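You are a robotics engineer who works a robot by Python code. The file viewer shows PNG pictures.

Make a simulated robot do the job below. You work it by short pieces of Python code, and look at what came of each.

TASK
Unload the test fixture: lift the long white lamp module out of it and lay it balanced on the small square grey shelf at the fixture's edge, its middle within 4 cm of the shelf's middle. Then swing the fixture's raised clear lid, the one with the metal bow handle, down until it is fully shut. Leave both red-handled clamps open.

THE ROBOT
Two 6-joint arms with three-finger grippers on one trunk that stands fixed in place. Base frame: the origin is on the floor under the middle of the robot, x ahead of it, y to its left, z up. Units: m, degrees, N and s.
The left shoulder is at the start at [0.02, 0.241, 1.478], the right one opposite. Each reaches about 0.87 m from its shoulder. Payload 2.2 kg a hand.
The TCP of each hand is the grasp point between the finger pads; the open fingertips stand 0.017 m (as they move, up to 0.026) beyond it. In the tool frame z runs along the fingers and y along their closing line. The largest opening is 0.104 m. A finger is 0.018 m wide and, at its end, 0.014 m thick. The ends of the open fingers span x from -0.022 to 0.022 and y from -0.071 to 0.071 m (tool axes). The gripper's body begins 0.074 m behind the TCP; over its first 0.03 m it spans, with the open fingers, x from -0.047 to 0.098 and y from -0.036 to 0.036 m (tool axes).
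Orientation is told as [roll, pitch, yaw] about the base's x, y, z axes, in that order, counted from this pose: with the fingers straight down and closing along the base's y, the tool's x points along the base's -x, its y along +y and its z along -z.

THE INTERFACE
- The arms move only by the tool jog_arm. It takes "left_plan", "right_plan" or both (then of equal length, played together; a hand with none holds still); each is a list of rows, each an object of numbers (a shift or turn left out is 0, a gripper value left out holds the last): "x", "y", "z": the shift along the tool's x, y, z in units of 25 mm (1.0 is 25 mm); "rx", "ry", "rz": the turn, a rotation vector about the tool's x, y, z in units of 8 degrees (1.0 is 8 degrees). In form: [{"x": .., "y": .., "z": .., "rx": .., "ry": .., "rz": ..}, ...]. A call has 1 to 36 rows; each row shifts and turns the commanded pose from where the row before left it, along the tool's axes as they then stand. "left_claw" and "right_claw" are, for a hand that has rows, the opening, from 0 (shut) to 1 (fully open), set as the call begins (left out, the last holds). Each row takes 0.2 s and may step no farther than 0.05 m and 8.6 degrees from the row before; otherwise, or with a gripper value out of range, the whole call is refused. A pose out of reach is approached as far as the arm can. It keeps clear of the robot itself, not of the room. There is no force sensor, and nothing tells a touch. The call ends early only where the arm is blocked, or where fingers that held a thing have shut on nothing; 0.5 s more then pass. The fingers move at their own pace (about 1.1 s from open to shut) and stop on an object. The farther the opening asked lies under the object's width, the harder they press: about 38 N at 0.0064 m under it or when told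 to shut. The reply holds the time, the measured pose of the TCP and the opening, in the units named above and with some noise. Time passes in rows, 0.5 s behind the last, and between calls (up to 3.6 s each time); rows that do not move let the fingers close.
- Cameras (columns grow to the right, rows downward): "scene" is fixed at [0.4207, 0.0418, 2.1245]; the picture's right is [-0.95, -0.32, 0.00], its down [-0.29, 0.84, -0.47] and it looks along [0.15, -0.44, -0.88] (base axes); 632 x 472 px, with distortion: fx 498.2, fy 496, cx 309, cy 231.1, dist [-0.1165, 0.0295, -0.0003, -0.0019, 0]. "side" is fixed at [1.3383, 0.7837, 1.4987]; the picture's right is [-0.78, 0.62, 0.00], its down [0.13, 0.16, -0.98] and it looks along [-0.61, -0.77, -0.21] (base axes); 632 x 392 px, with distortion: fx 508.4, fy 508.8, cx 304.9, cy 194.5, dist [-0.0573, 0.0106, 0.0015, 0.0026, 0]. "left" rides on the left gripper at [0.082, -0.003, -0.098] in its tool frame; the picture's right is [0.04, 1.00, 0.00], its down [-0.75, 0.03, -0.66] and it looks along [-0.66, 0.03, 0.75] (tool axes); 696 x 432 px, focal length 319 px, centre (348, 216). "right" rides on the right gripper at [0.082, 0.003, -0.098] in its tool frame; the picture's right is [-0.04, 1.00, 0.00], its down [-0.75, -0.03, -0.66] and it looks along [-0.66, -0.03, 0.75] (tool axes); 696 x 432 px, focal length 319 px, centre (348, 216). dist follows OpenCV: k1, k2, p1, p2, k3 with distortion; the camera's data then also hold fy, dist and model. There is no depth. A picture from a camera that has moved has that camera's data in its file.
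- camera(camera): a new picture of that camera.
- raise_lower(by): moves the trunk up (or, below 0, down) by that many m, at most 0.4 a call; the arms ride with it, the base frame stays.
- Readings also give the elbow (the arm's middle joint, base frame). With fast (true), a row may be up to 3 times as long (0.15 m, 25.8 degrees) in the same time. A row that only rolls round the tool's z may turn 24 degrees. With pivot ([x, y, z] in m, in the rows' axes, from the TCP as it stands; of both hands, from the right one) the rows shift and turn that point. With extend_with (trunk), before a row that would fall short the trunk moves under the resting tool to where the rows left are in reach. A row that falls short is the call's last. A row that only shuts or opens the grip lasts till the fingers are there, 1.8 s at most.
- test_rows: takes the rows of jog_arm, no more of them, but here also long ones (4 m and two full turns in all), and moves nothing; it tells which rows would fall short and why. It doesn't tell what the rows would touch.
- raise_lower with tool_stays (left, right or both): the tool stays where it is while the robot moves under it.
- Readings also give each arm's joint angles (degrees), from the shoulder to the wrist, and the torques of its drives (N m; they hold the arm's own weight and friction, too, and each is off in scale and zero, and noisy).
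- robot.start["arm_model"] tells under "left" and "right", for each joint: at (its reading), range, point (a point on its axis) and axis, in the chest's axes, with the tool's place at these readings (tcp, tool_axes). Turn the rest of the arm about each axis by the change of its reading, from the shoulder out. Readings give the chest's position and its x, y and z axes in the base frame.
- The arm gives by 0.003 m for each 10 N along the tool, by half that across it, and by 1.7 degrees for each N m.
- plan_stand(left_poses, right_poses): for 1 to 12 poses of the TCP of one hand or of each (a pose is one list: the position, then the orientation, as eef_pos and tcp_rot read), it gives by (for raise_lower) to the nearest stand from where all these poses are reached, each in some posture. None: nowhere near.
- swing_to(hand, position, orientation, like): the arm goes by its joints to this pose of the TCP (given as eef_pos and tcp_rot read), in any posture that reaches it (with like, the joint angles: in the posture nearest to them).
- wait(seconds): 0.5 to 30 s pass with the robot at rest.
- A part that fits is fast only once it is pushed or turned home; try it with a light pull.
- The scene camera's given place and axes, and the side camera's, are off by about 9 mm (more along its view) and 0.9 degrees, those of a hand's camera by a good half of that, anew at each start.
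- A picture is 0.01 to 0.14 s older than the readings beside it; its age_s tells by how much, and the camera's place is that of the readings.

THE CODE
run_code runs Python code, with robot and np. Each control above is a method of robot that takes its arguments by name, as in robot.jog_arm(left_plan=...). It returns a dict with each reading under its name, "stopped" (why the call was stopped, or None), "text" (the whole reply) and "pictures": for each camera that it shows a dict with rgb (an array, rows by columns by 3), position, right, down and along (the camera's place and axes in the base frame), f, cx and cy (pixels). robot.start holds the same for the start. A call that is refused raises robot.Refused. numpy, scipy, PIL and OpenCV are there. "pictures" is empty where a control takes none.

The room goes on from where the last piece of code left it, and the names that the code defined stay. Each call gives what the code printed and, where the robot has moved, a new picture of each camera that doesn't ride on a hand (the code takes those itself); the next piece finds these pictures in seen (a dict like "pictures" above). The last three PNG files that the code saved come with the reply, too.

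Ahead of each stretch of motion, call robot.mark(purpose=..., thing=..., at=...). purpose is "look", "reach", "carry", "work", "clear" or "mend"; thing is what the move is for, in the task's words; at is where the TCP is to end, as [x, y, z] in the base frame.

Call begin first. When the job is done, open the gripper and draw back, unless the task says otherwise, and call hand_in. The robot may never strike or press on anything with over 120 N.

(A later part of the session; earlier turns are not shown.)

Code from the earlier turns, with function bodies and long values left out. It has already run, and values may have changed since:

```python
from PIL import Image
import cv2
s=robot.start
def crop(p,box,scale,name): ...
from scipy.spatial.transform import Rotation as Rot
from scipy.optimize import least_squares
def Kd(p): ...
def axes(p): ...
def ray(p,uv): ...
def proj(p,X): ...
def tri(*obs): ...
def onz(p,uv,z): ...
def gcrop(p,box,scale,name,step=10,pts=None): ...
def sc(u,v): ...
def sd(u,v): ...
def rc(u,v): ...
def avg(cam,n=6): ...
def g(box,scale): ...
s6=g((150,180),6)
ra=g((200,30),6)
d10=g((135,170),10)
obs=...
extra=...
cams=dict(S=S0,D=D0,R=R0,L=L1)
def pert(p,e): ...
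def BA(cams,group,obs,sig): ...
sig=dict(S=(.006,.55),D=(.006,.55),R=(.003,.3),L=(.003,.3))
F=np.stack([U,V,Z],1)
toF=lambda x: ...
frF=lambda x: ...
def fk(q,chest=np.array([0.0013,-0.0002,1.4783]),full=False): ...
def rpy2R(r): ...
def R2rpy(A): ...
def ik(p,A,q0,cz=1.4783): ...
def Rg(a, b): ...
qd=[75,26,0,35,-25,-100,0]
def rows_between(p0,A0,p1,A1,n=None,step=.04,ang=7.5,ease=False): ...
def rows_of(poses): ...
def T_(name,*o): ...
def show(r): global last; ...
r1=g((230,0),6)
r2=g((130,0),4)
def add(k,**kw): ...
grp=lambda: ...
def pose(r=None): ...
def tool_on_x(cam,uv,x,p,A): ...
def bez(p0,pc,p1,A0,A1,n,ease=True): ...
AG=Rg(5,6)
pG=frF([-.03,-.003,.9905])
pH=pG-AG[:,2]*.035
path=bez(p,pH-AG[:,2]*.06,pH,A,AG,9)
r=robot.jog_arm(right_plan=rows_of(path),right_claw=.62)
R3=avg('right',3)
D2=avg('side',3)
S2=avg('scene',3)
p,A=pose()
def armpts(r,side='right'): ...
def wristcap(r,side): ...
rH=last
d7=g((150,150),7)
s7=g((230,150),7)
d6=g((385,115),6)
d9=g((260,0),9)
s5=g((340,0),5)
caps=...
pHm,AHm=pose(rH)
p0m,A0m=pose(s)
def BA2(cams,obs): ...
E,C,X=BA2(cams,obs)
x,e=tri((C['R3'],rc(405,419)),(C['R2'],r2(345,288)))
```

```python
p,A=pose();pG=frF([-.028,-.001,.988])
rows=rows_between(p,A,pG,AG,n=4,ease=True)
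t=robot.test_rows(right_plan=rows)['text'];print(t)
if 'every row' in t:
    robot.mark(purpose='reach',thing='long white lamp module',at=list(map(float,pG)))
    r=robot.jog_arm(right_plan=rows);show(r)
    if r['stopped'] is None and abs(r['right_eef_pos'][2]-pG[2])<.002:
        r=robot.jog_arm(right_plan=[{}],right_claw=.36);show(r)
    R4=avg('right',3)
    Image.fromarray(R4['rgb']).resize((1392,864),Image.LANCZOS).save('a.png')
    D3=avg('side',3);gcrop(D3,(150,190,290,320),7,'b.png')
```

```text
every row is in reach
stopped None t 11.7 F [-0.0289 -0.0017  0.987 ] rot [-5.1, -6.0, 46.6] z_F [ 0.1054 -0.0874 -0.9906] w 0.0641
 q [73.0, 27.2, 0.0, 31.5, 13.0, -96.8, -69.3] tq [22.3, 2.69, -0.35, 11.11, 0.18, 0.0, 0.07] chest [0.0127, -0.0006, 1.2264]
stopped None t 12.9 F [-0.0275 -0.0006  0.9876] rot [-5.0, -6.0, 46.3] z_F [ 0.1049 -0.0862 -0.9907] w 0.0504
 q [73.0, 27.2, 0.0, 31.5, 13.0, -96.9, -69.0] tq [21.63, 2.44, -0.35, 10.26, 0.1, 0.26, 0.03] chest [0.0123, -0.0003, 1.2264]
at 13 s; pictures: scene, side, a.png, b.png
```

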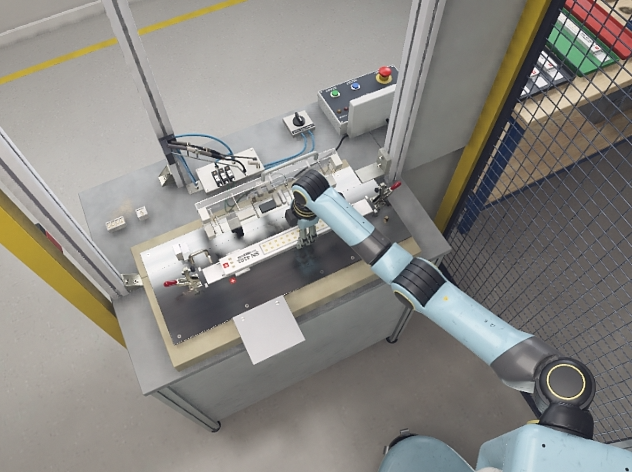

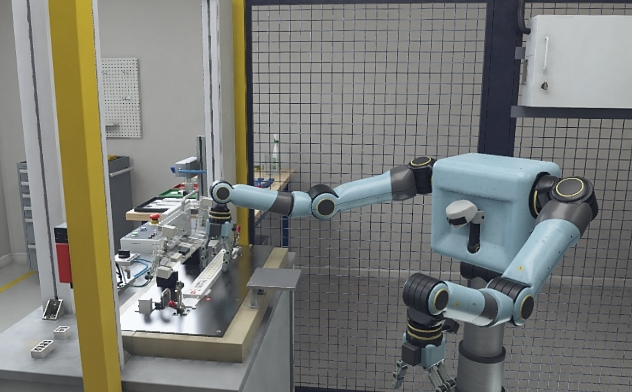

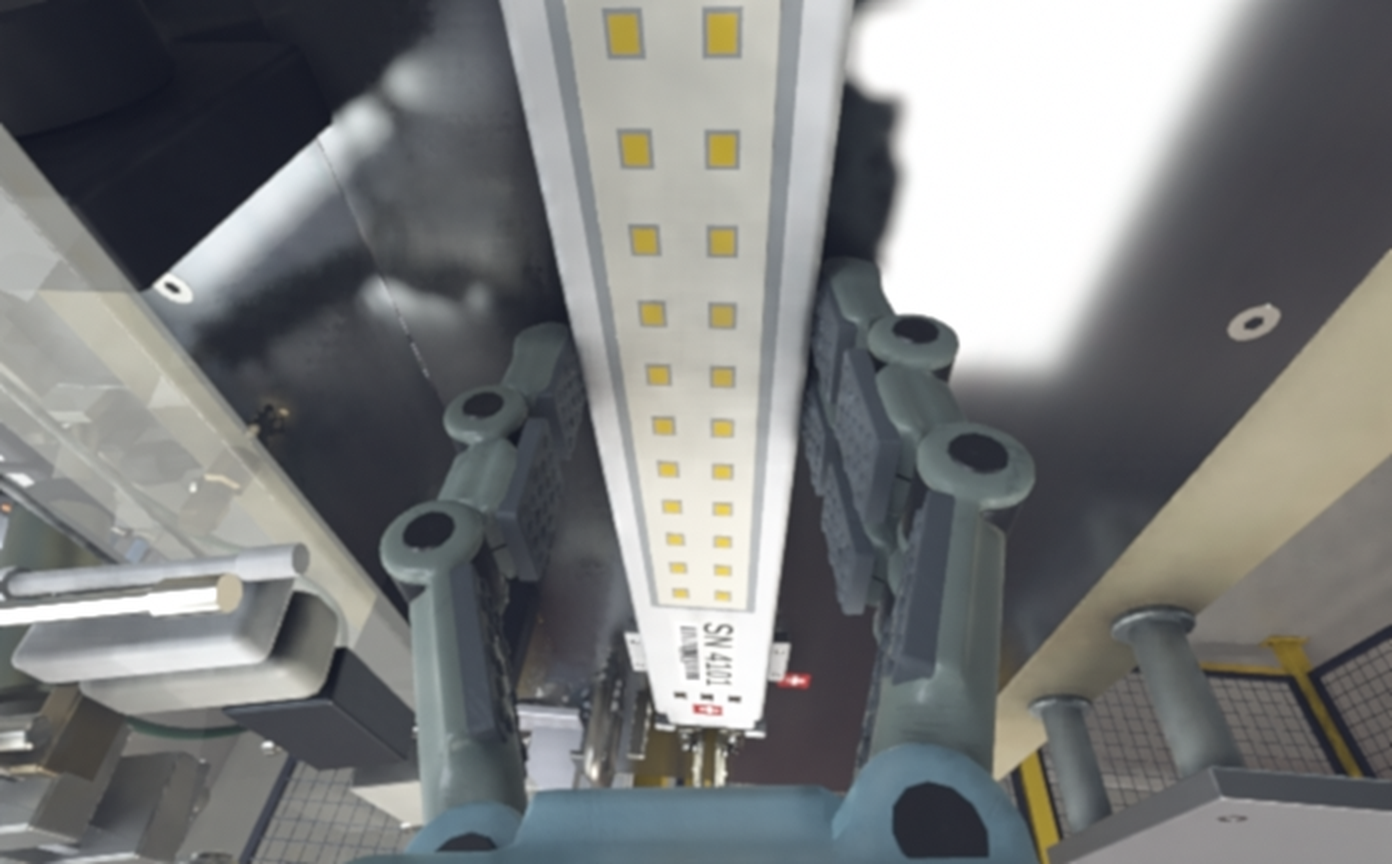

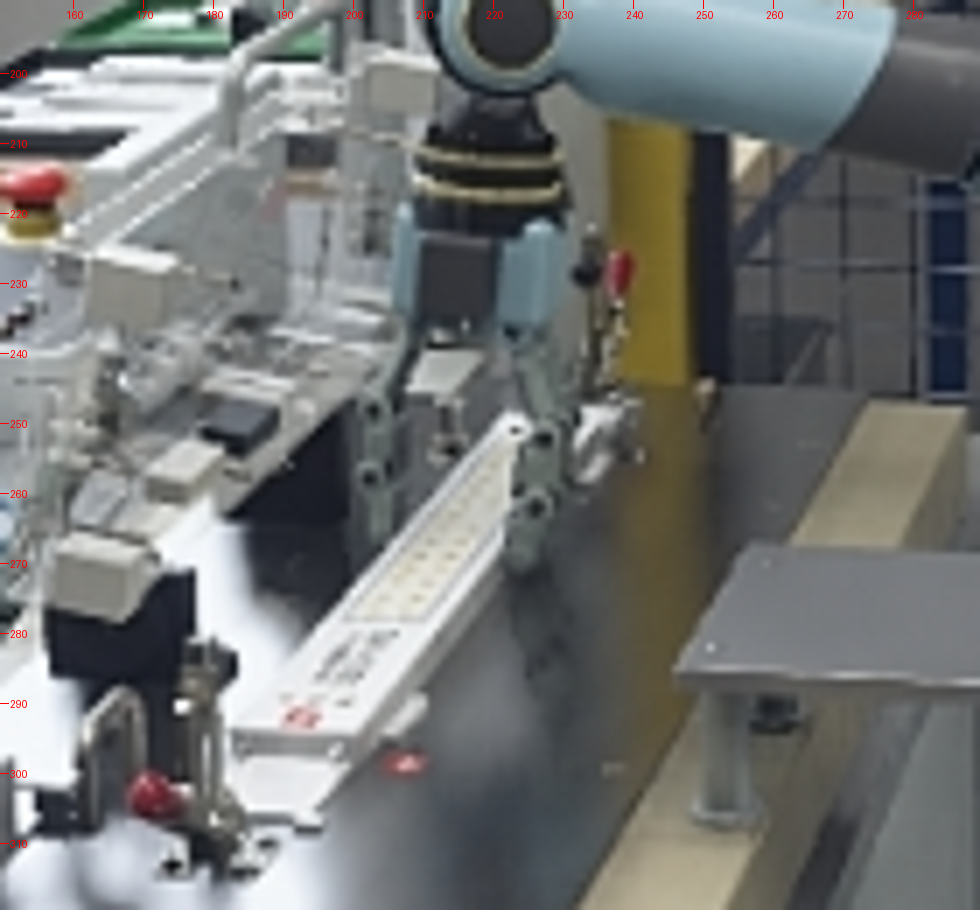

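```python
print('knob+',toF(tri((C['S'],s6(256,535)),(C['R1'],r1(857,826)),(C['R2'],r2(792,1030)))[0]),'knob-',toF(tri((C['S'],s6(1358,60)),(C['R'],ra(47,233)),(C['D'],d10(985,590)))[0]))
pg,Ag=pose();rG=last
W=[[0,0,0],[0,0,.005],[0,0,.015],[0,.003,.027],[0,.012,.038],[0,.025,.044],[0,.035,.045]]
path=[(pg+F@np.array(w),Ag) for w in W]
t=robot.test_rows(right_plan=rows_of(path))['text'];print(t)
if 'every row' in t:
    robot.mark(purpose='carry',thing='long white lamp module',at=list(map(float,frF([.13,.214,1.048]))))
    r=robot.jog_arm(right_plan=rows_of(path));show(r)
    R5=avg('right',3)
    Image.fromarray(R5['rgb']).resize((1392,864),Image.LANCZOS).save('a.png')
    D3=avg('side',3);gcrop(D3,(150,190,290,320),7,'b.png')
    S3=avg('scene',3);gcrop(S3,(150,160,410,320),5,'c.png')
```

```text
knob+ [ 0.2614 -0.0061  1.0245] knob- [-0.2556  0.0003  1.0249]
every row is in reach
stopped None t 14.6 F [-0.0266  0.035   1.032 ] rot [-5.1, -5.8, 46.4] z_F [ 0.1016 -0.0878 -0.9909] w 0.05
 q [66.2, 28.1, 0.0, 52.8, 17.2, -111.4, -63.6] tq [22.55, 4.72, -0.3, 10.72, 0.25, 0.27, -0.01] chest [0.0129, -0.0007, 1.2264]
at 15 s; pictures: scene, side, a.png, b.png, c.png
```

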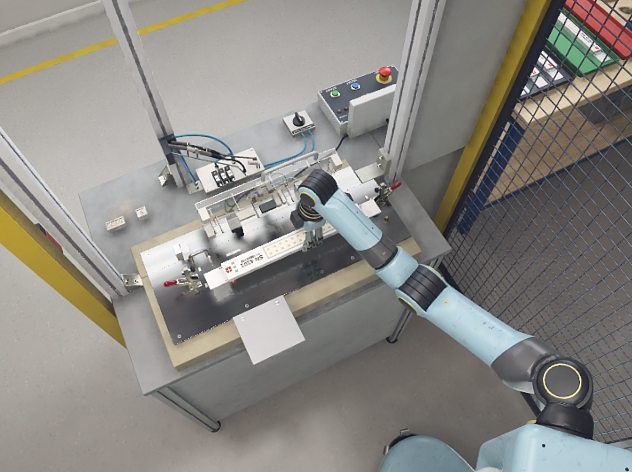

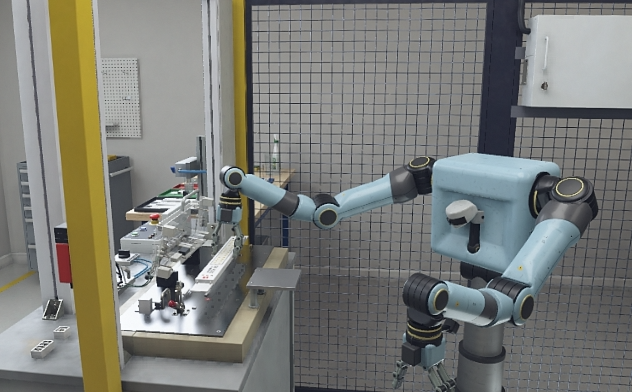

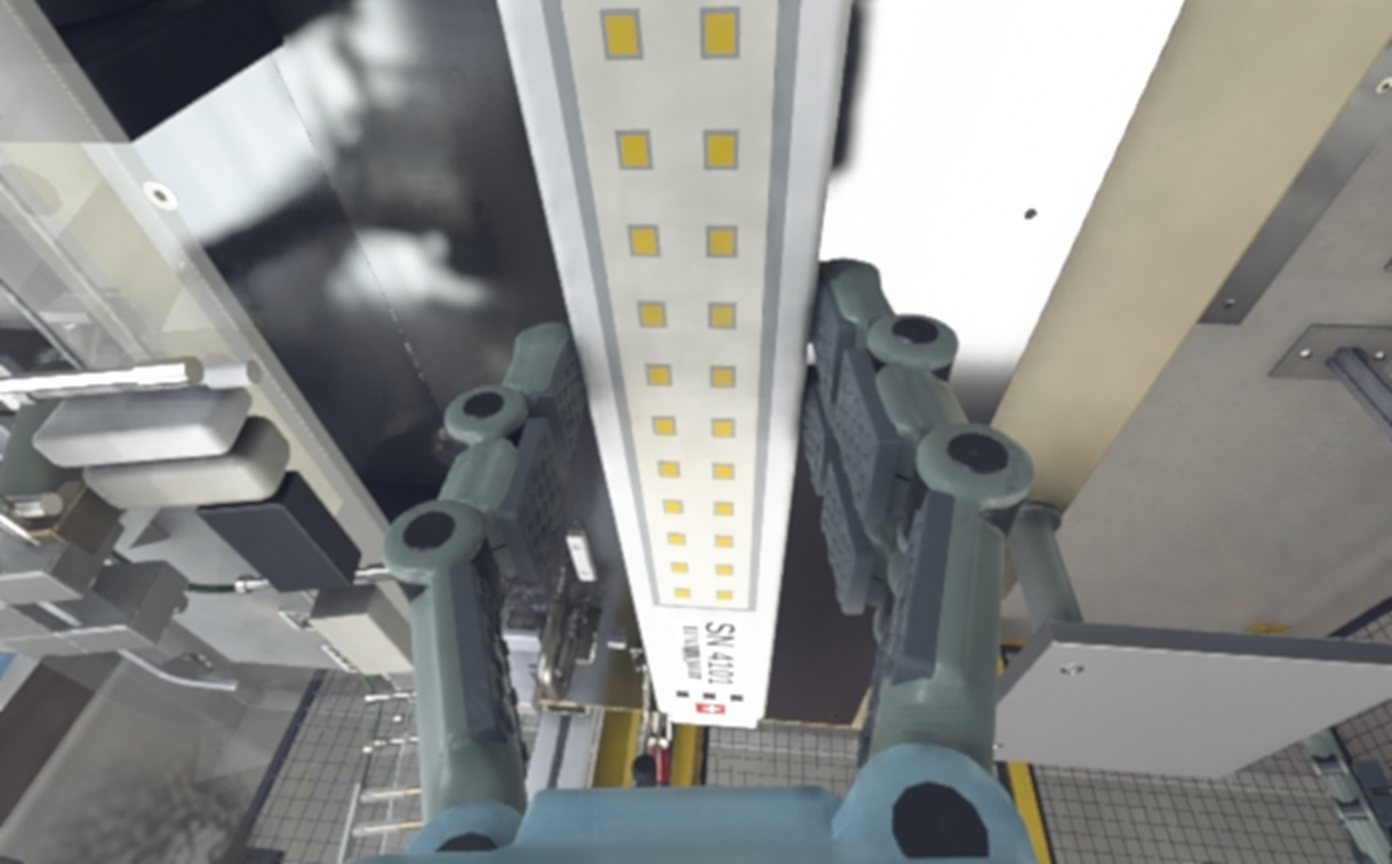

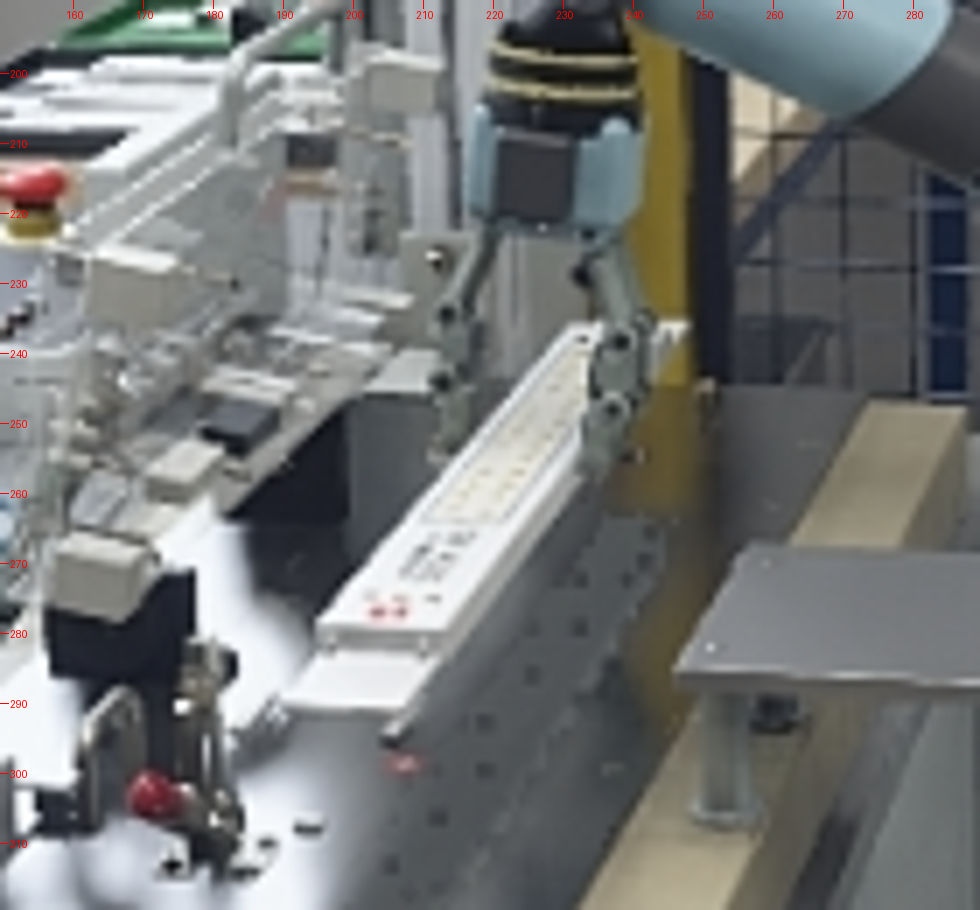

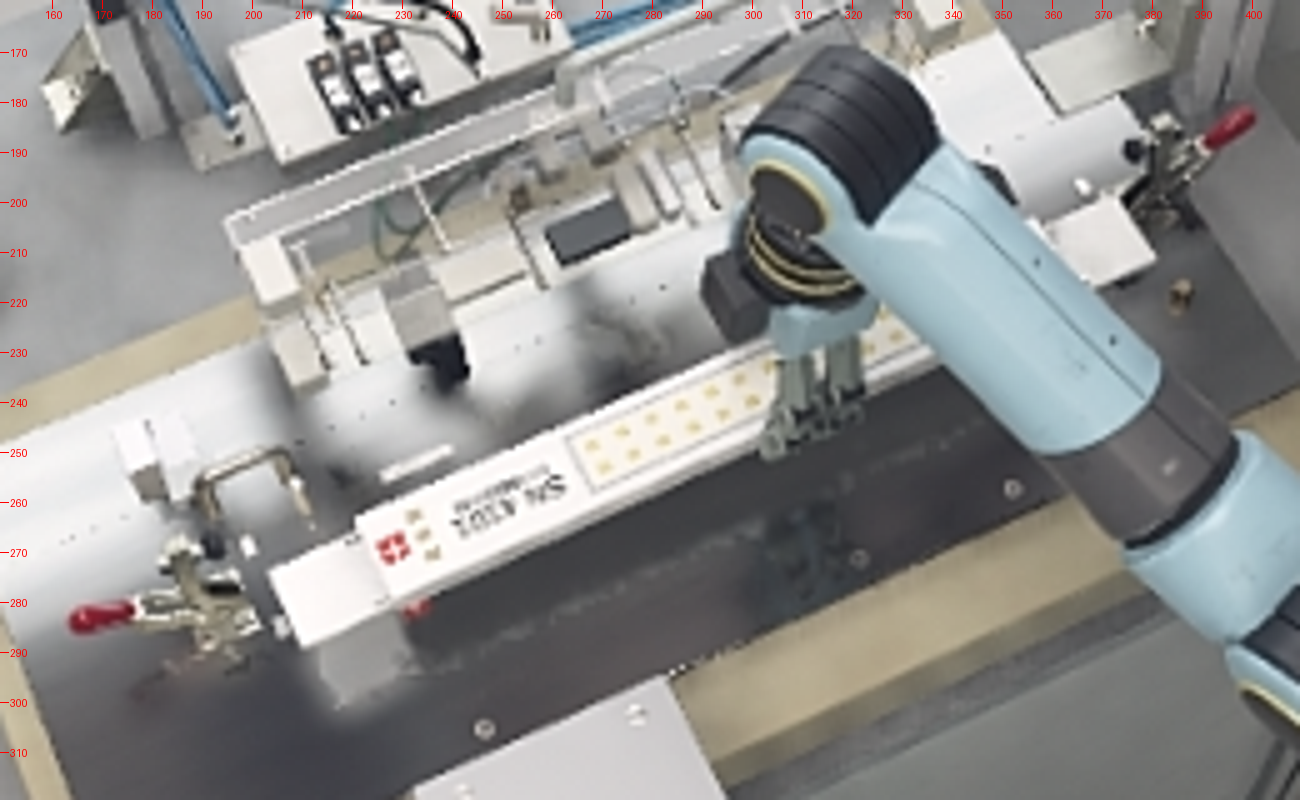

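```python
from scipy.interpolate import CubicSpline
def spline(Wp,n):
    Wp=np.array(Wp);d=np.r_[0,np.cumsum(np.linalg.norm(np.diff(Wp,axis=0),axis=1))];cs=CubicSpline(d/d[-1],Wp,bc_type='natural')
    ts=np.linspace(0,1,n+1);ts=.3*ts+.7*ts*ts*(3-2*ts);return cs(ts)
p,A=pose()
Wc=spline([toF(p),[-.018,.065,1.068],[.04,.135,1.085],[.11,.198,1.077],[.1305,.2145,1.060]],13)
for cz in(1.36,1.39,1.42,1.45):
    print(cz,[ (ik(frF(w),Ag,qd,cz)[0][5],ik(frF(w),Ag,qd,cz)[1]) for w in Wc[::2]])
    print('   ',[ik(frF(t),Rg(a,0),qd,cz) for t,a in(([-.044,-.072,1.19],32),([-.044,.05,1.14],35),([-.044,.10,1.0],27))])
```

```text
1.36 [(np.float64(-93.0), 0.0), (np.float64(-99.0), 0.0), (np.float64(-106.3), 0.0), (np.float64(-111.3), 0.0), (np.float64(-114.3), 0.0), (np.float64(-114.8), 0.0), (np.float64(-113.0), 0.0)]
    [(array([ 70.3,  26.1,   0. ,  39. ,  -2.8, -81.2, -68.5]), 0.0), (array([ 40.1,  26.6,   0. ,  86.5,   2.4, -98.8, -57.1]), 0.0), (array([ 26.9,  23.4,   0. ,  85.3,   4.8, -91.8, -51.6]), 0.0)]
1.39 [(np.float64(-88.2), 0.0), (np.float64(-94.8), 0.0), (np.float64(-102.5), 0.0), (np.float64(-107.6), 0.0), (np.float64(-110.6), 0.0), (np.float64(-111.0), 0.0), (np.float64(-109.0), 0.0)]
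    [(array([ 67.4,  26.1,   0. ,  38.8,  -2. , -78.5, -67.6]), 0.0), (array([ 37.2,  26.2,   0. ,  85.5,   2.3, -95.2, -55.9]), 0.0), (array([ 25.4,  22.4,   0. ,  82.2,   3.9, -87.4, -51.3]), 0.0)]
1.42 [(np.float64(-82.4), 0.0), (np.float64(-90.3), 0.0), (np.float64(-98.5), 0.0), (np.float64(-103.6), 0.0), (np.float64(-106.6), 0.0), (np.float64(-107.0), 0.0), (np.float64(-104.9), 0.0)]
    [(array([ 65.1,  25.9,   0. ,  37.6,  -1.6, -75.2, -66.7]), 0.0), (array([ 34.7,  25.6,   0. ,  84. ,   1.9, -91.4, -54.9]), 0.0), (array([ 24.3,  21.4,   0. ,  78.6,   2.9, -82.7, -51. ]), 0.0)]
1.45 [(np.float64(-72.7), 0.0), (np.float64(-85.1), 0.0), (np.float64(-94.1), 0.0), (np.float64(-99.5), 0.0), (np.float64(-102.4), 0.0), (np.float64(-102.7), 0.0), (np.float64(-100.5), 0.0)]
    [(array([ 63.5,  25.6,   0. ,  35.3,  -1.4, -71.4, -65.9]), 0.0), (array([ 32.5,  24.9,   0. ,  82. ,   1.2, -87.4, -54. ]), 0.0), (array([ 23.7,  20.3,   0. ,  74.4,   1.9, -77.9, -50.7]), 0.0)]
at 15 s; pictures: none, as the robot has not moved
```

```python
robot.mark(purpose='carry',thing='long white lamp module',at=list(map(float,frF([.1305,.2145,1.0476]))))
r=robot.raise_lower(by=.155,tool_stays='right');show(r)
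p,A=pose()
Wc=spline([toF(p),[-.018,.065,1.068],[.04,.135,1.085],[.11,.198,1.077],[.1305,.2145,1.060]],13)
path=[(p,A)]+[(frF(w),Ag) for w in Wc[1:]]
t=robot.test_rows(right_plan=rows_of(path))['text'];print(t)
if 'every row' in t and r['stopped'] is None and r['right_grip_width']>.045:
    r=robot.jog_arm(right_plan=rows_of(path));show(r)
R6=avg('right',3)
Image.fromarray(R6['rgb']).resize((1392,864),Image.LANCZOS).save('a.png')
D4=avg('side',3);gcrop(D4,(200,200,340,330),7,'b.png')
S4=avg('scene',3);gcrop(S4,(160,260,390,390),6,'c.png')
```

```text
stopped None t 17.6 F [-0.0276  0.033   1.0331] rot [-5.0, -6.0, 46.3] z_F [ 0.1049 -0.0862 -0.9907] w 0.05
 q [56.2, 25.6, 0.0, 38.9, 17.5, -90.2, -65.8] tq [22.45, 5.87, -0.31, 11.09, 0.23, 0.17, 0.03] chest [0.0015, 0.0002, 1.3802]
every row is in reach
stopped None t 20.5 F [0.1297 0.2151 1.0583] rot [-5.0, -5.8, 46.4] z_F [ 0.1016 -0.0861 -0.9911] w 0.05
 q [43.1, 3.0, 0.0, 74.9, 3.4, -109.9, -46.6] tq [21.01, -0.37, -0.41, 10.75, 0.26, 0.29, 0.07] chest [0.0013, 0.0005, 1.3802]
at 21 s; pictures: scene, side, a.png, b.png, c.png
```

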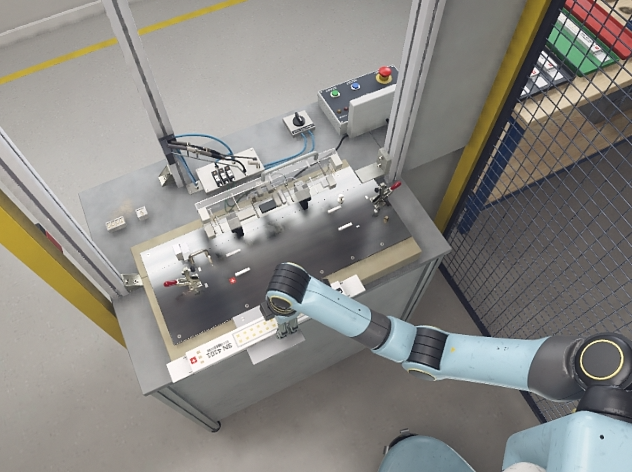

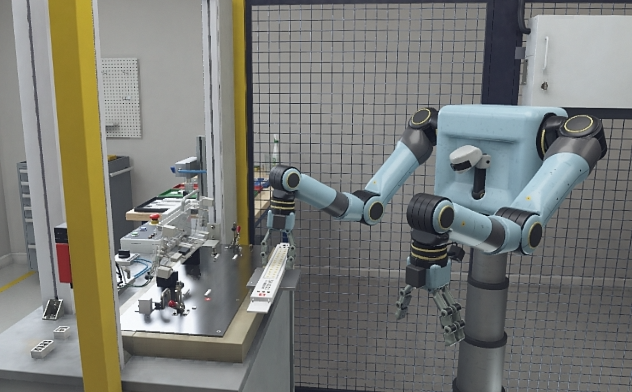

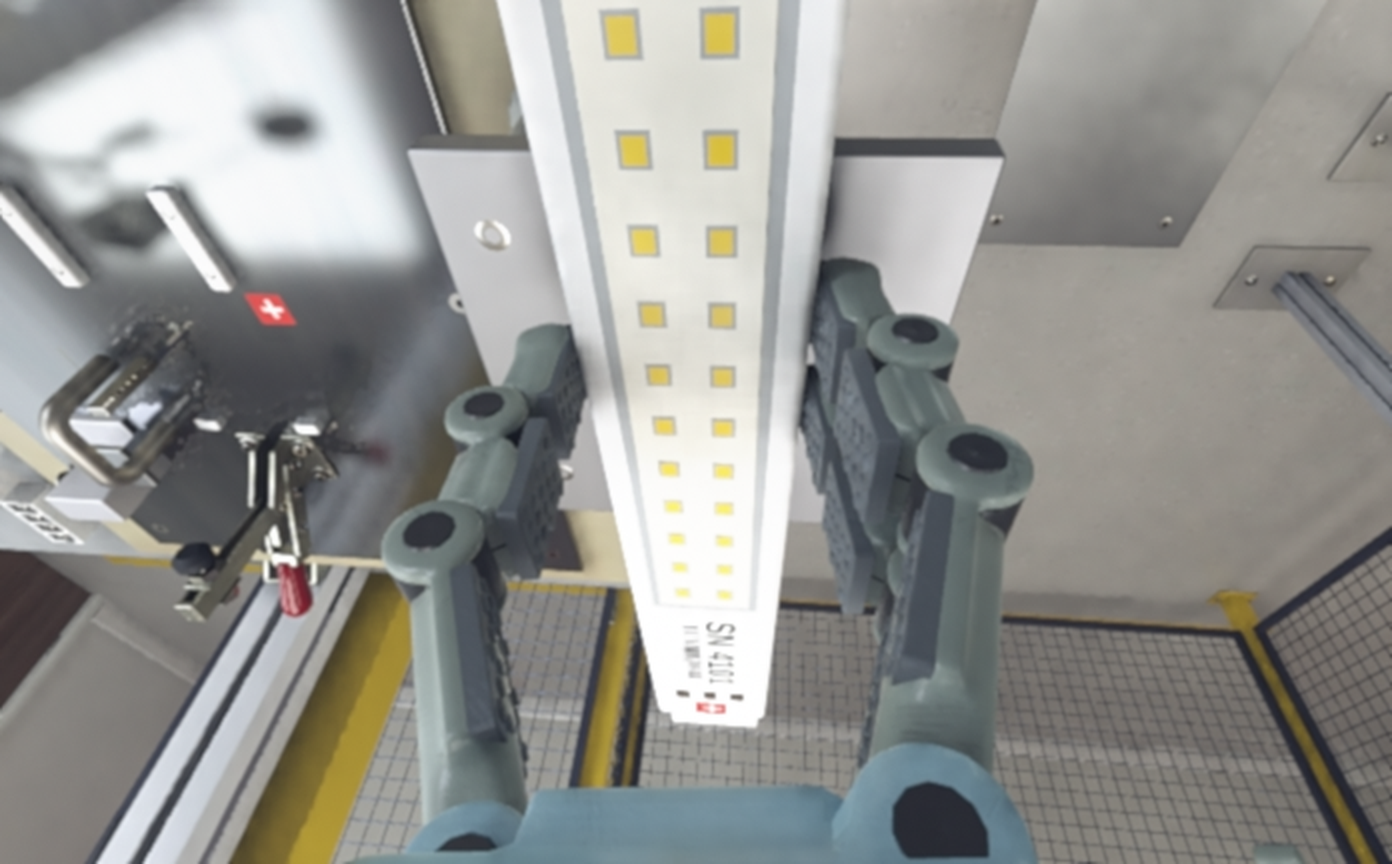

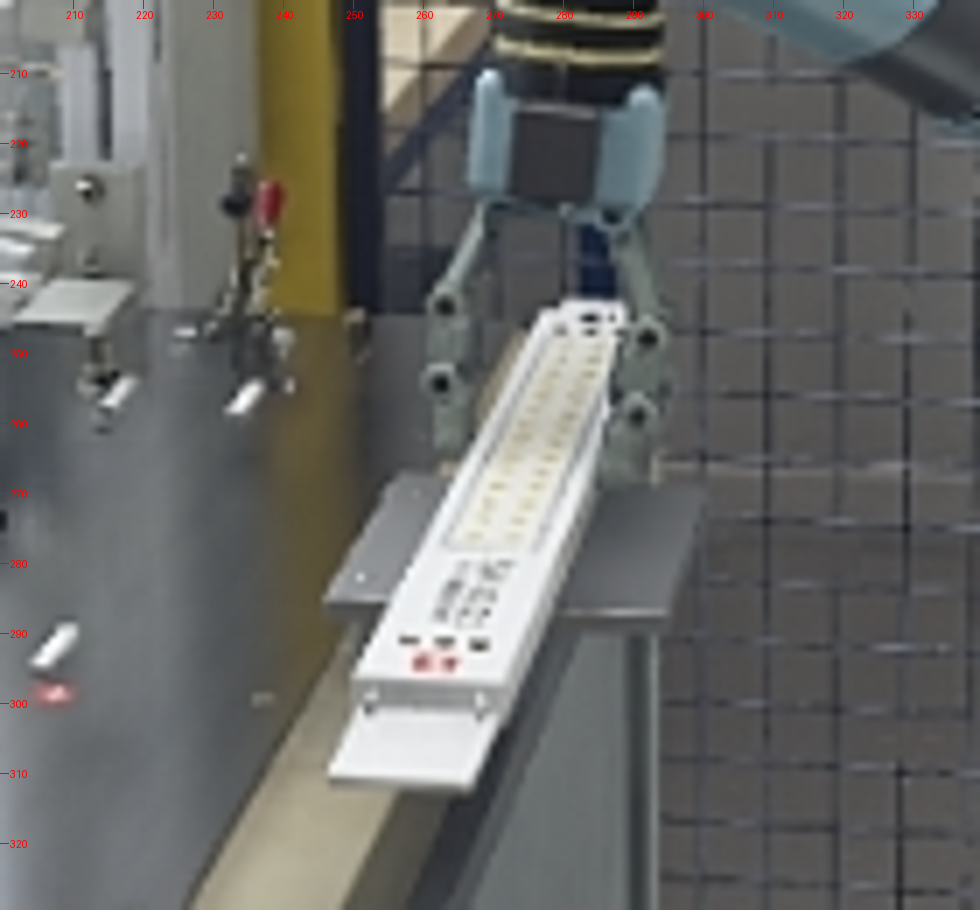

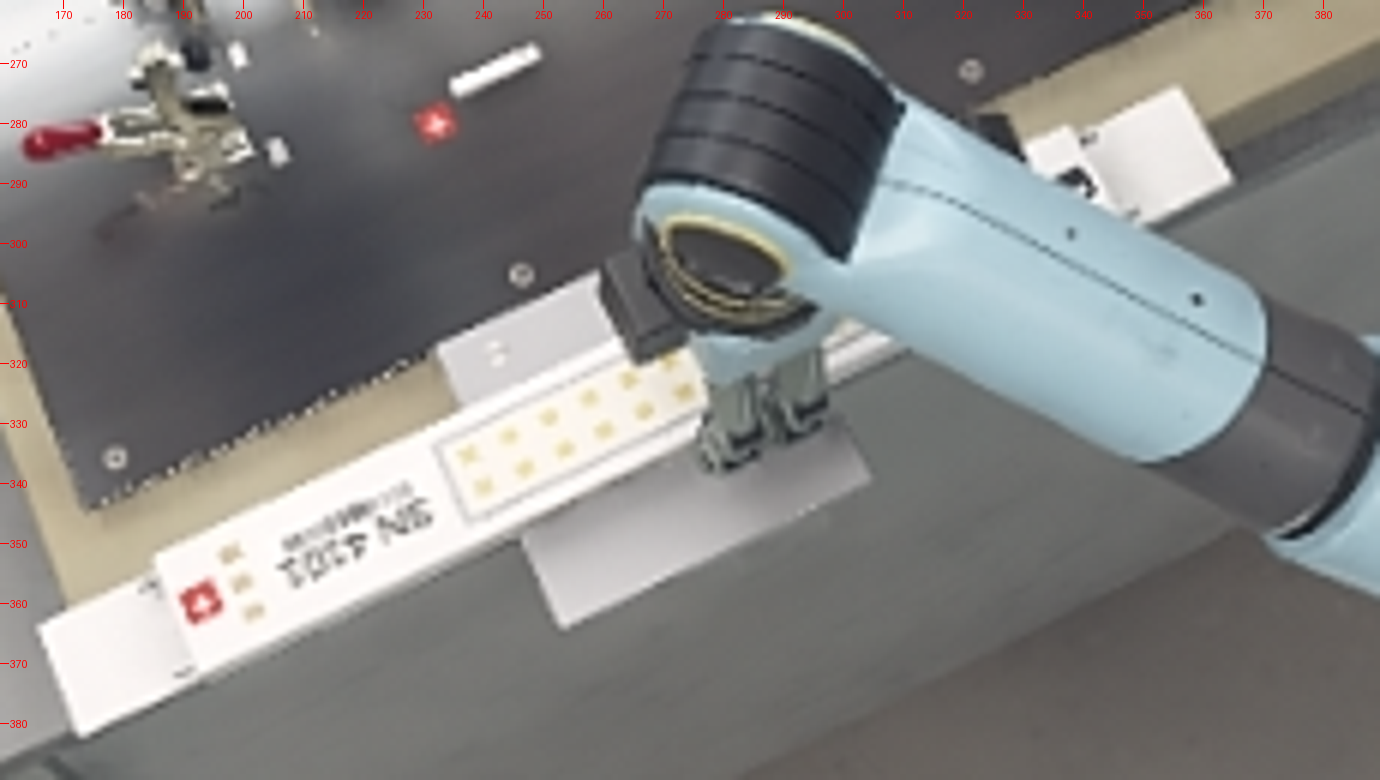

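```python
cams.update(R6=R6,R4=R4,R5=R5)
add('sh2',R6=rc(409,149),R5=rc(1056,640),R4=rc(1218,797));add('sh3',R6=rc(1004,156));add('dot',R6=rc(271,309),R4=rc(795,681));add('scr2',R4=rc(1254,323),R5=rc(1030.5,213.5))
add('shs',R6=rc(492,234),R5=rc(1072,668),R3=rc(1178,701),R4=rc(1232,818),R=ra(1397,637))
add('scrb',R3=rc(269,225),R4=rc(173,289),R5=rc(160,195))
E,C,X=BA2(cams,obs)
for k in('l9f','l9n','red','blk','dot','scr1','scr2','scrb','sh1','sh2','sh3','sh4','shs'): print(k,toF(X[k]))
print('shelf mid',toF(np.mean([X['sh%d'%i] for i in(1,2,3,4)],0)))
s6b=g((160,260),6)
cs=[toF(onz(C['S'],s6b(*uv),1.031)) for uv in[(37,626),(80,739),(1177,86),(1235,181)]];print(np.array(cs),np.mean(cs,0))
for k,o in extra.items():
    x,e=tri(*[(C[c],uv) for c,uv in o.items()]);print(k,list(o),toF(x),np.abs(e).max())
def bright(p,gam=.5):
    q=dict(p);q['rgb']=(255*(p['rgb']/255.)**gam).astype(np.uint8);return q
gcrop(bright(R3),(0,0,260,220),5,'a.png');gcrop(bright(R4),(0,0,260,220),5,'b.png');gcrop(bright(D4,.6),(140,215,215,300),14,'c.png')
```

```text
cost 40.804576779775836 194 {'D': (array([ 0.0017,  0.0009, -0.0109]), array([ 0.3 , -0.09, -0.2 ])), 'L': (array([-0.0011, -0.0009, -0.0011]), array([ 0.12, -0.28,  0.11])), 'R': (array([ 0.0013, -0.0012, -0.0001]), array([-0.84, -0.04, -0.12])), 'S': (array([ 0.0026,  0.0094, -0.0108]), array([ 0.54, -0.34,  0.26]))} 
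G [ 0.0354  0.0102  0.0622 -0.0157  0.053  -0.0439  0.0439 -0.0071  0.0422
 -0.0364  0.0612  0.034   0.023 ]
l9f [ 0.0074 -0.0099  0.9726]
l9n [0.0075 0.0042 0.9726]
red [ 0.1831 -0.0043  0.9727]
blk [-0.1803 -0.0018  0.9696]
dot [0.1836 0.0361 0.9566]
scr1 [0.1789 0.1153 0.9563]
scr2 [-0.0302  0.1175  0.9559]
scrb [-0.0345 -0.1287  0.9573]
sh1 [0.2236 0.1508 1.0166]
sh2 [0.0942 0.1517 1.016 ]
sh3 [0.0954 0.2756 1.016 ]
sh4 [0.2247 0.2746 1.0166]
shs [0.1138 0.1649 1.0168]
shelf mid [0.1595 0.2132 1.0163]
[[ 0.3999  0.19    1.031 ]
 [ 0.4     0.2366  1.031 ]
 [-0.0837  0.1902  1.031 ]
 [-0.084   0.2364  1.031 ]] [0.158  0.2133 1.031 ]
h_p ['S', 'D', 'R', 'R1', 'R2'] [ 0.0238 -0.0732  1.1877] 2.5
h_m ['S', 'D', 'R'] [-0.112  -0.0729  1.1876] 1.7
hf_p ['S', 'D', 'R', 'R1', 'R2'] [ 0.0264 -0.0784  1.1556] 2.0
hf_m ['S', 'R'] [-0.113  -0.078   1.1526] 0.4
lid_pb ['S', 'D', 'R', 'R1'] [ 0.1966 -0.087   1.1614] 2.6
lid_mb ['S', 'R'] [-0.1678 -0.0853  1.1567] 0.3
blk_p_tip ['R1', 'R2'] [ 0.1956 -0.0441  1.1494] 0.3
blk_m_tip ['S', 'R'] [-0.1658 -0.041   1.148 ] 0.5
hingeblk_m_a ['S', 'R'] [-0.0648 -0.0952  0.9661] 0.2
hingeblk_m_b ['S', 'R'] [-0.1017 -0.0865  0.9812] 0.2
post_m_foot ['S', 'R'] [-0.0767 -0.0734  0.9431] 1.0
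dark_a ['S', 'R', 'R1'] [ 0.0456 -0.0706  1.033 ] 1.0
dark_b ['S', 'R'] [ 0.0055 -0.0707  1.0308] 0.1
lowblk_m ['S', 'R'] [-0.1657 -0.0626  1.0309] 0.2
pinA ['R1', 'R2', 'S'] [ 0.0574 -0.0651  1.0233] 0.4
pinB ['R2', 'S'] [-0.0397 -0.0616  1.0365] 1.0
pinC ['R1', 'R2'] [ 0.1577 -0.0664  1.0226] 0.0
whiteblk ['R1', 'R2'] [ 0.1064 -0.0723  1.0368] 0.1
tabsmall ['R1', 'R2'] [ 0.0061 -0.0892  1.1473] 0.8
at 21 s; pictures: a.png, b.png, c.png
```

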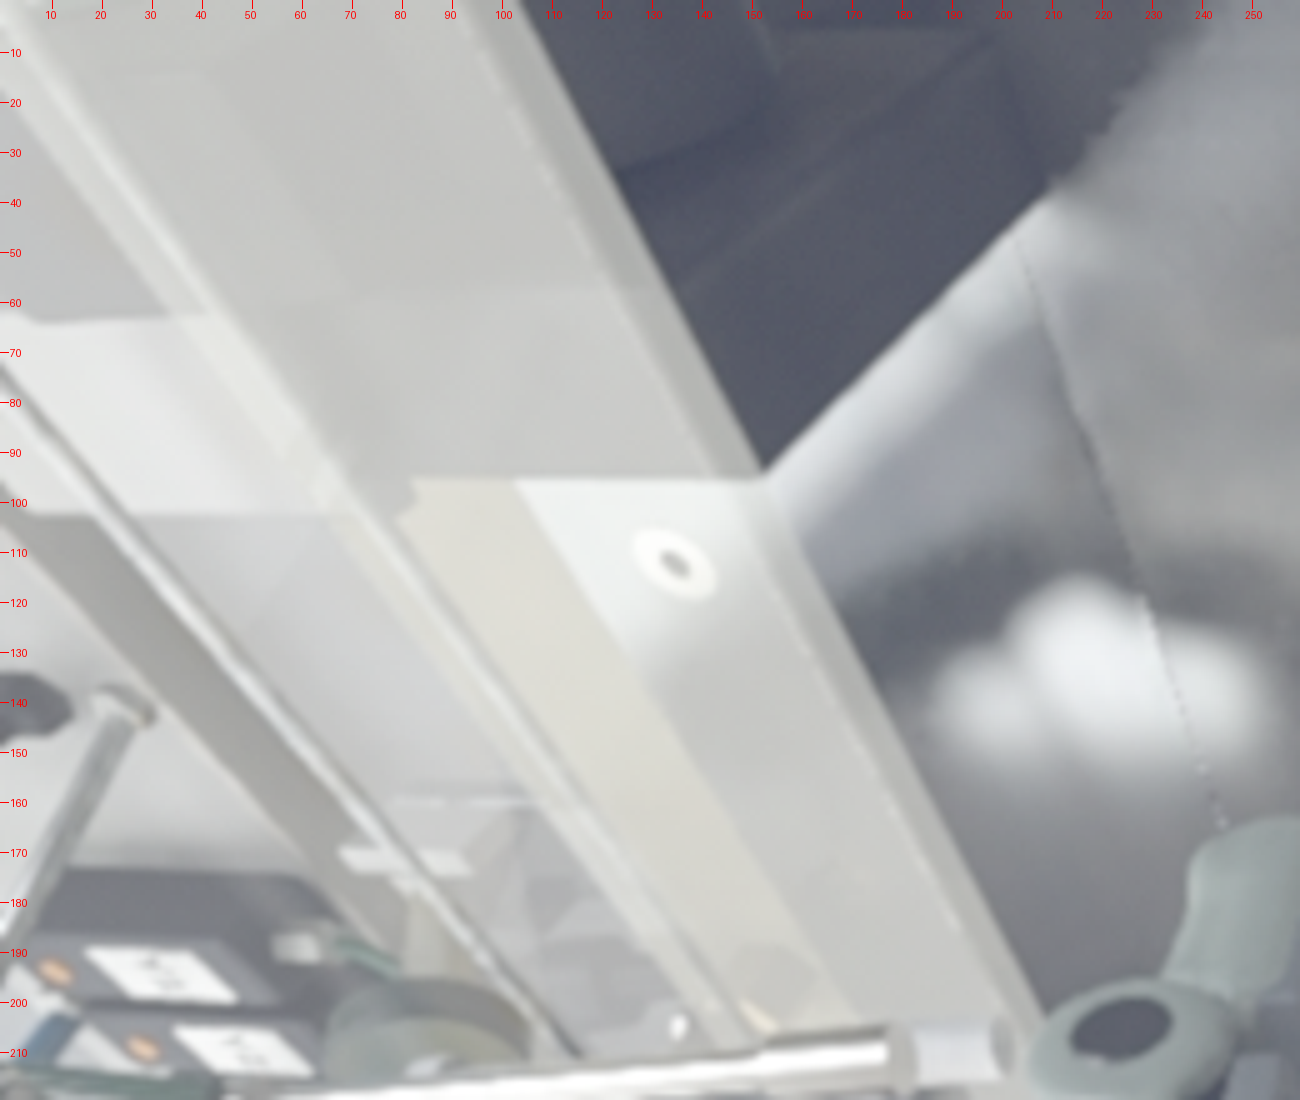

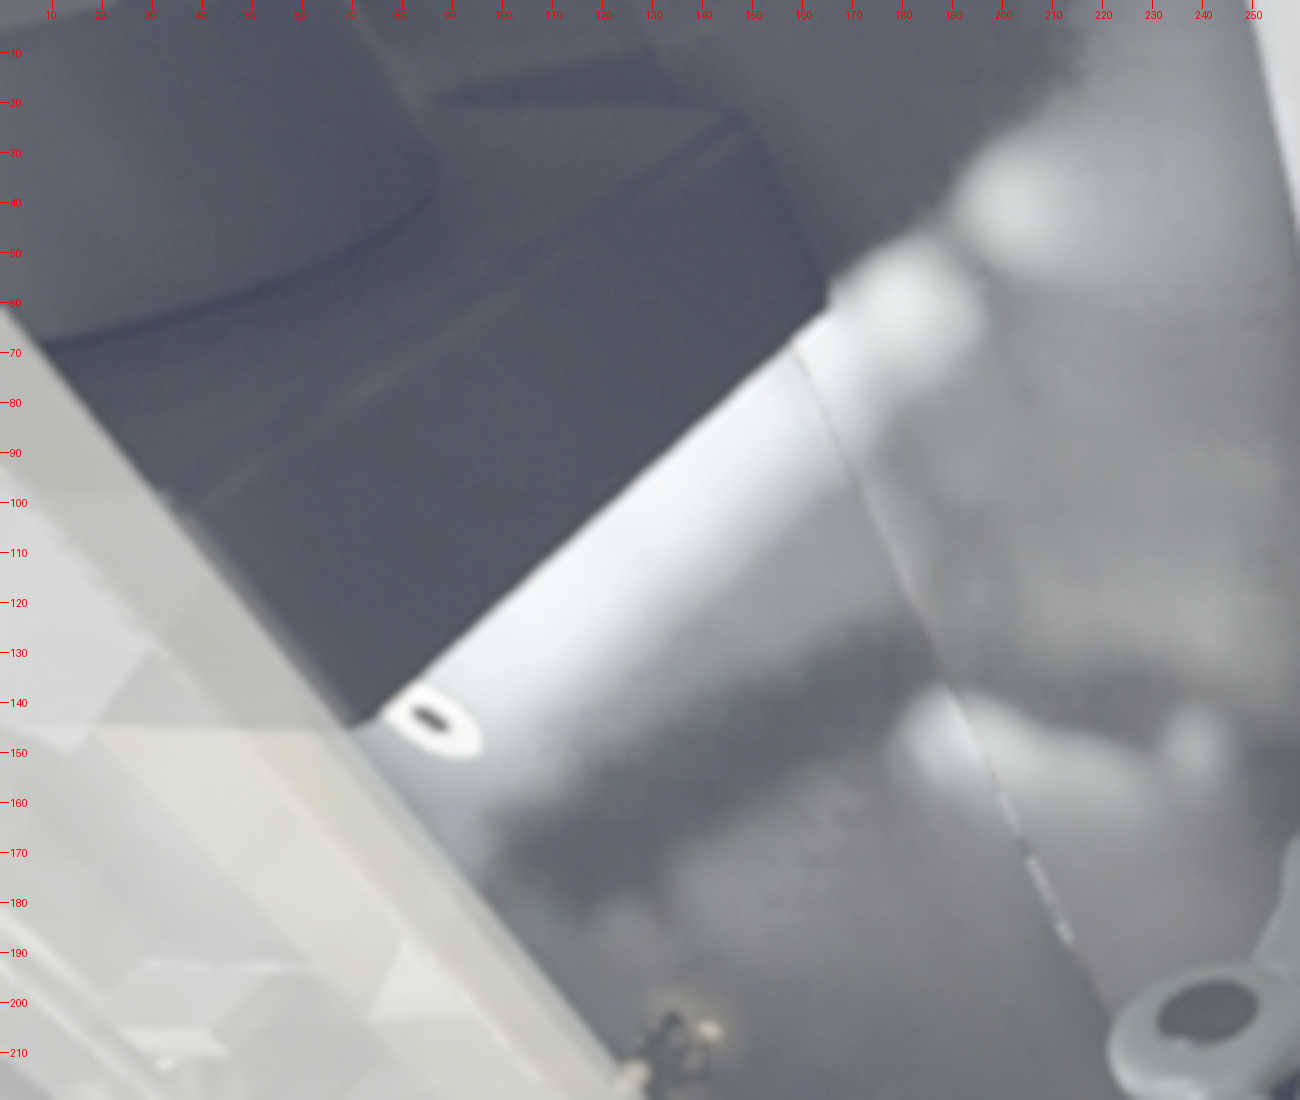

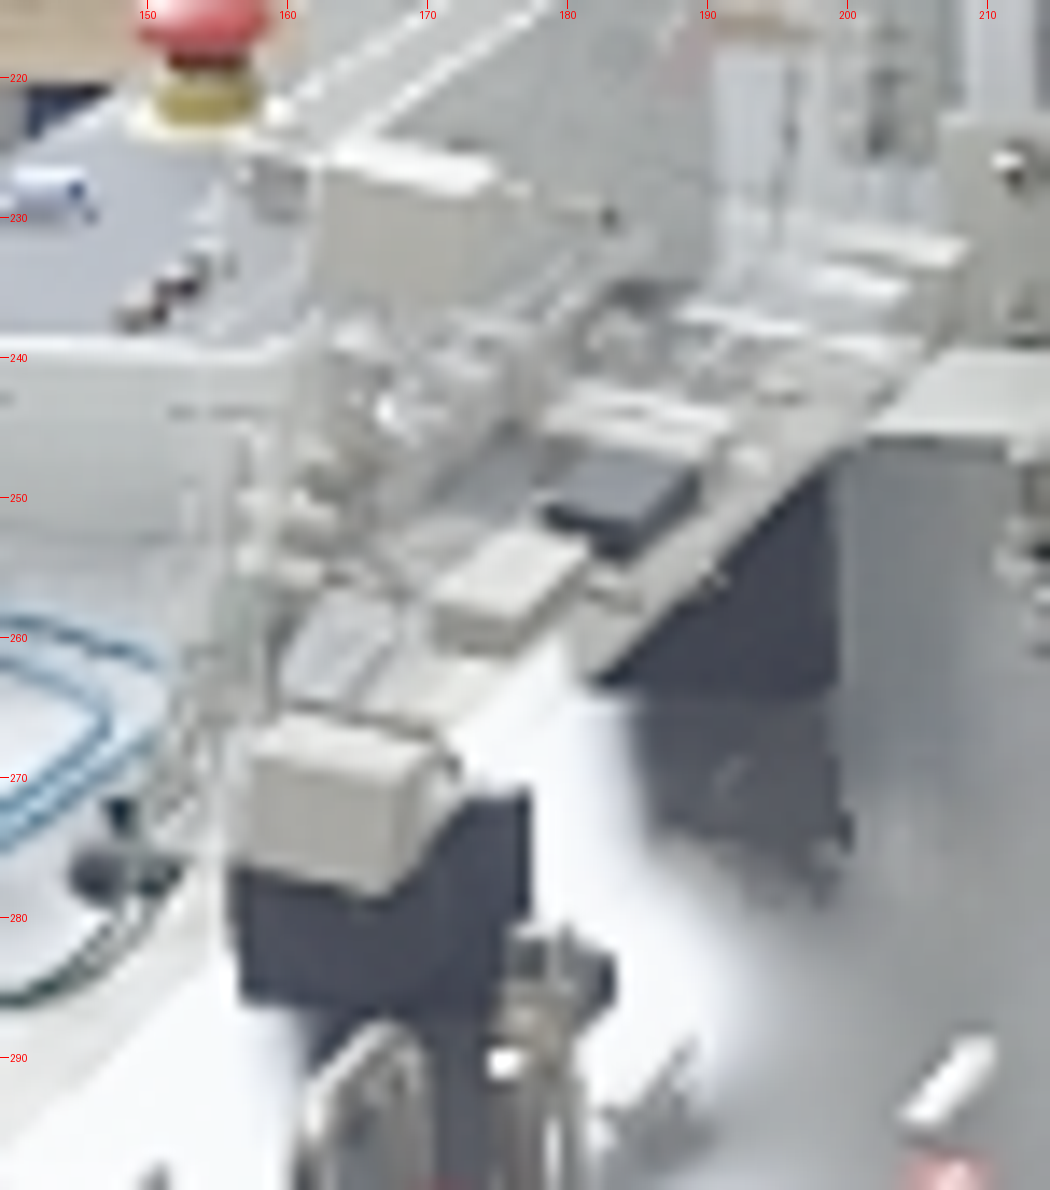

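```python
def stretch(p,lo_,hi_):
    q=dict(p);gr=cv2.GaussianBlur(p['rgb'].astype(float).mean(2),(0,0),.8);q['rgb']=np.repeat(np.clip((gr-lo_)/(hi_-lo_)*255,0,255)[...,None],3,2).astype(np.uint8);return q
gcrop(stretch(R3,22,48),(90,0,250,110),8,'a.png');gcrop(stretch(R4,22,48),(0,0,200,150),6,'b.png');gcrop(stretch(R5,22,60),(0,0,200,110),6,'c.png')
def onu(p,uv,u):
    o,v=ray(p,uv);o=toF(o);v=F.T@v;return o+v*(u-o[0])/v[0]
for uv in[(509,946),(499,982),(484,1019),(403,936),(392,973),(380,1011)]: print(onu(C['R2'],r2(*uv),.166))
d14=g((140,215),14)
for n,uv,u in[('up tip top',(468,192),.195),('up tip bot',(455,305),.195),('low tip top',(403,755),.195),('low tip bot',(385,897),.195),('low root bot',(238,870),.195),('blk back bot',(240,1000),.125),('blk back top',(226,865),.125),('blk front top',(530,790),.09),('m front bot',(838,690),-.085)]:
    print(n,onu(C['D'],d14(*uv),u))
```

```text
[ 0.166  -0.0737  1.0615]
[ 0.166  -0.0713  1.0732]
[ 0.166  -0.0702  1.0853]
[ 0.166  -0.1062  1.0674]
[ 0.166  -0.1033  1.0795]
[ 0.166  -0.1007  1.0916]
up tip top [ 0.195  -0.0437  1.15  ]
up tip bot [ 0.195  -0.0474  1.1284]
low tip top [ 0.195  -0.0624  1.0406]
low tip bot [ 0.195  -0.0676  1.0123]
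low root bot [ 0.195  -0.0962  1.0163]
blk back bot [ 0.125  -0.1274  0.9608]
blk back top [ 0.125  -0.1284  0.9893]
blk front top [ 0.09   -0.0777  0.9944]
m front bot [-0.085  -0.0695  0.9544]
at 21 s; pictures: a.png, b.png, c.png
```

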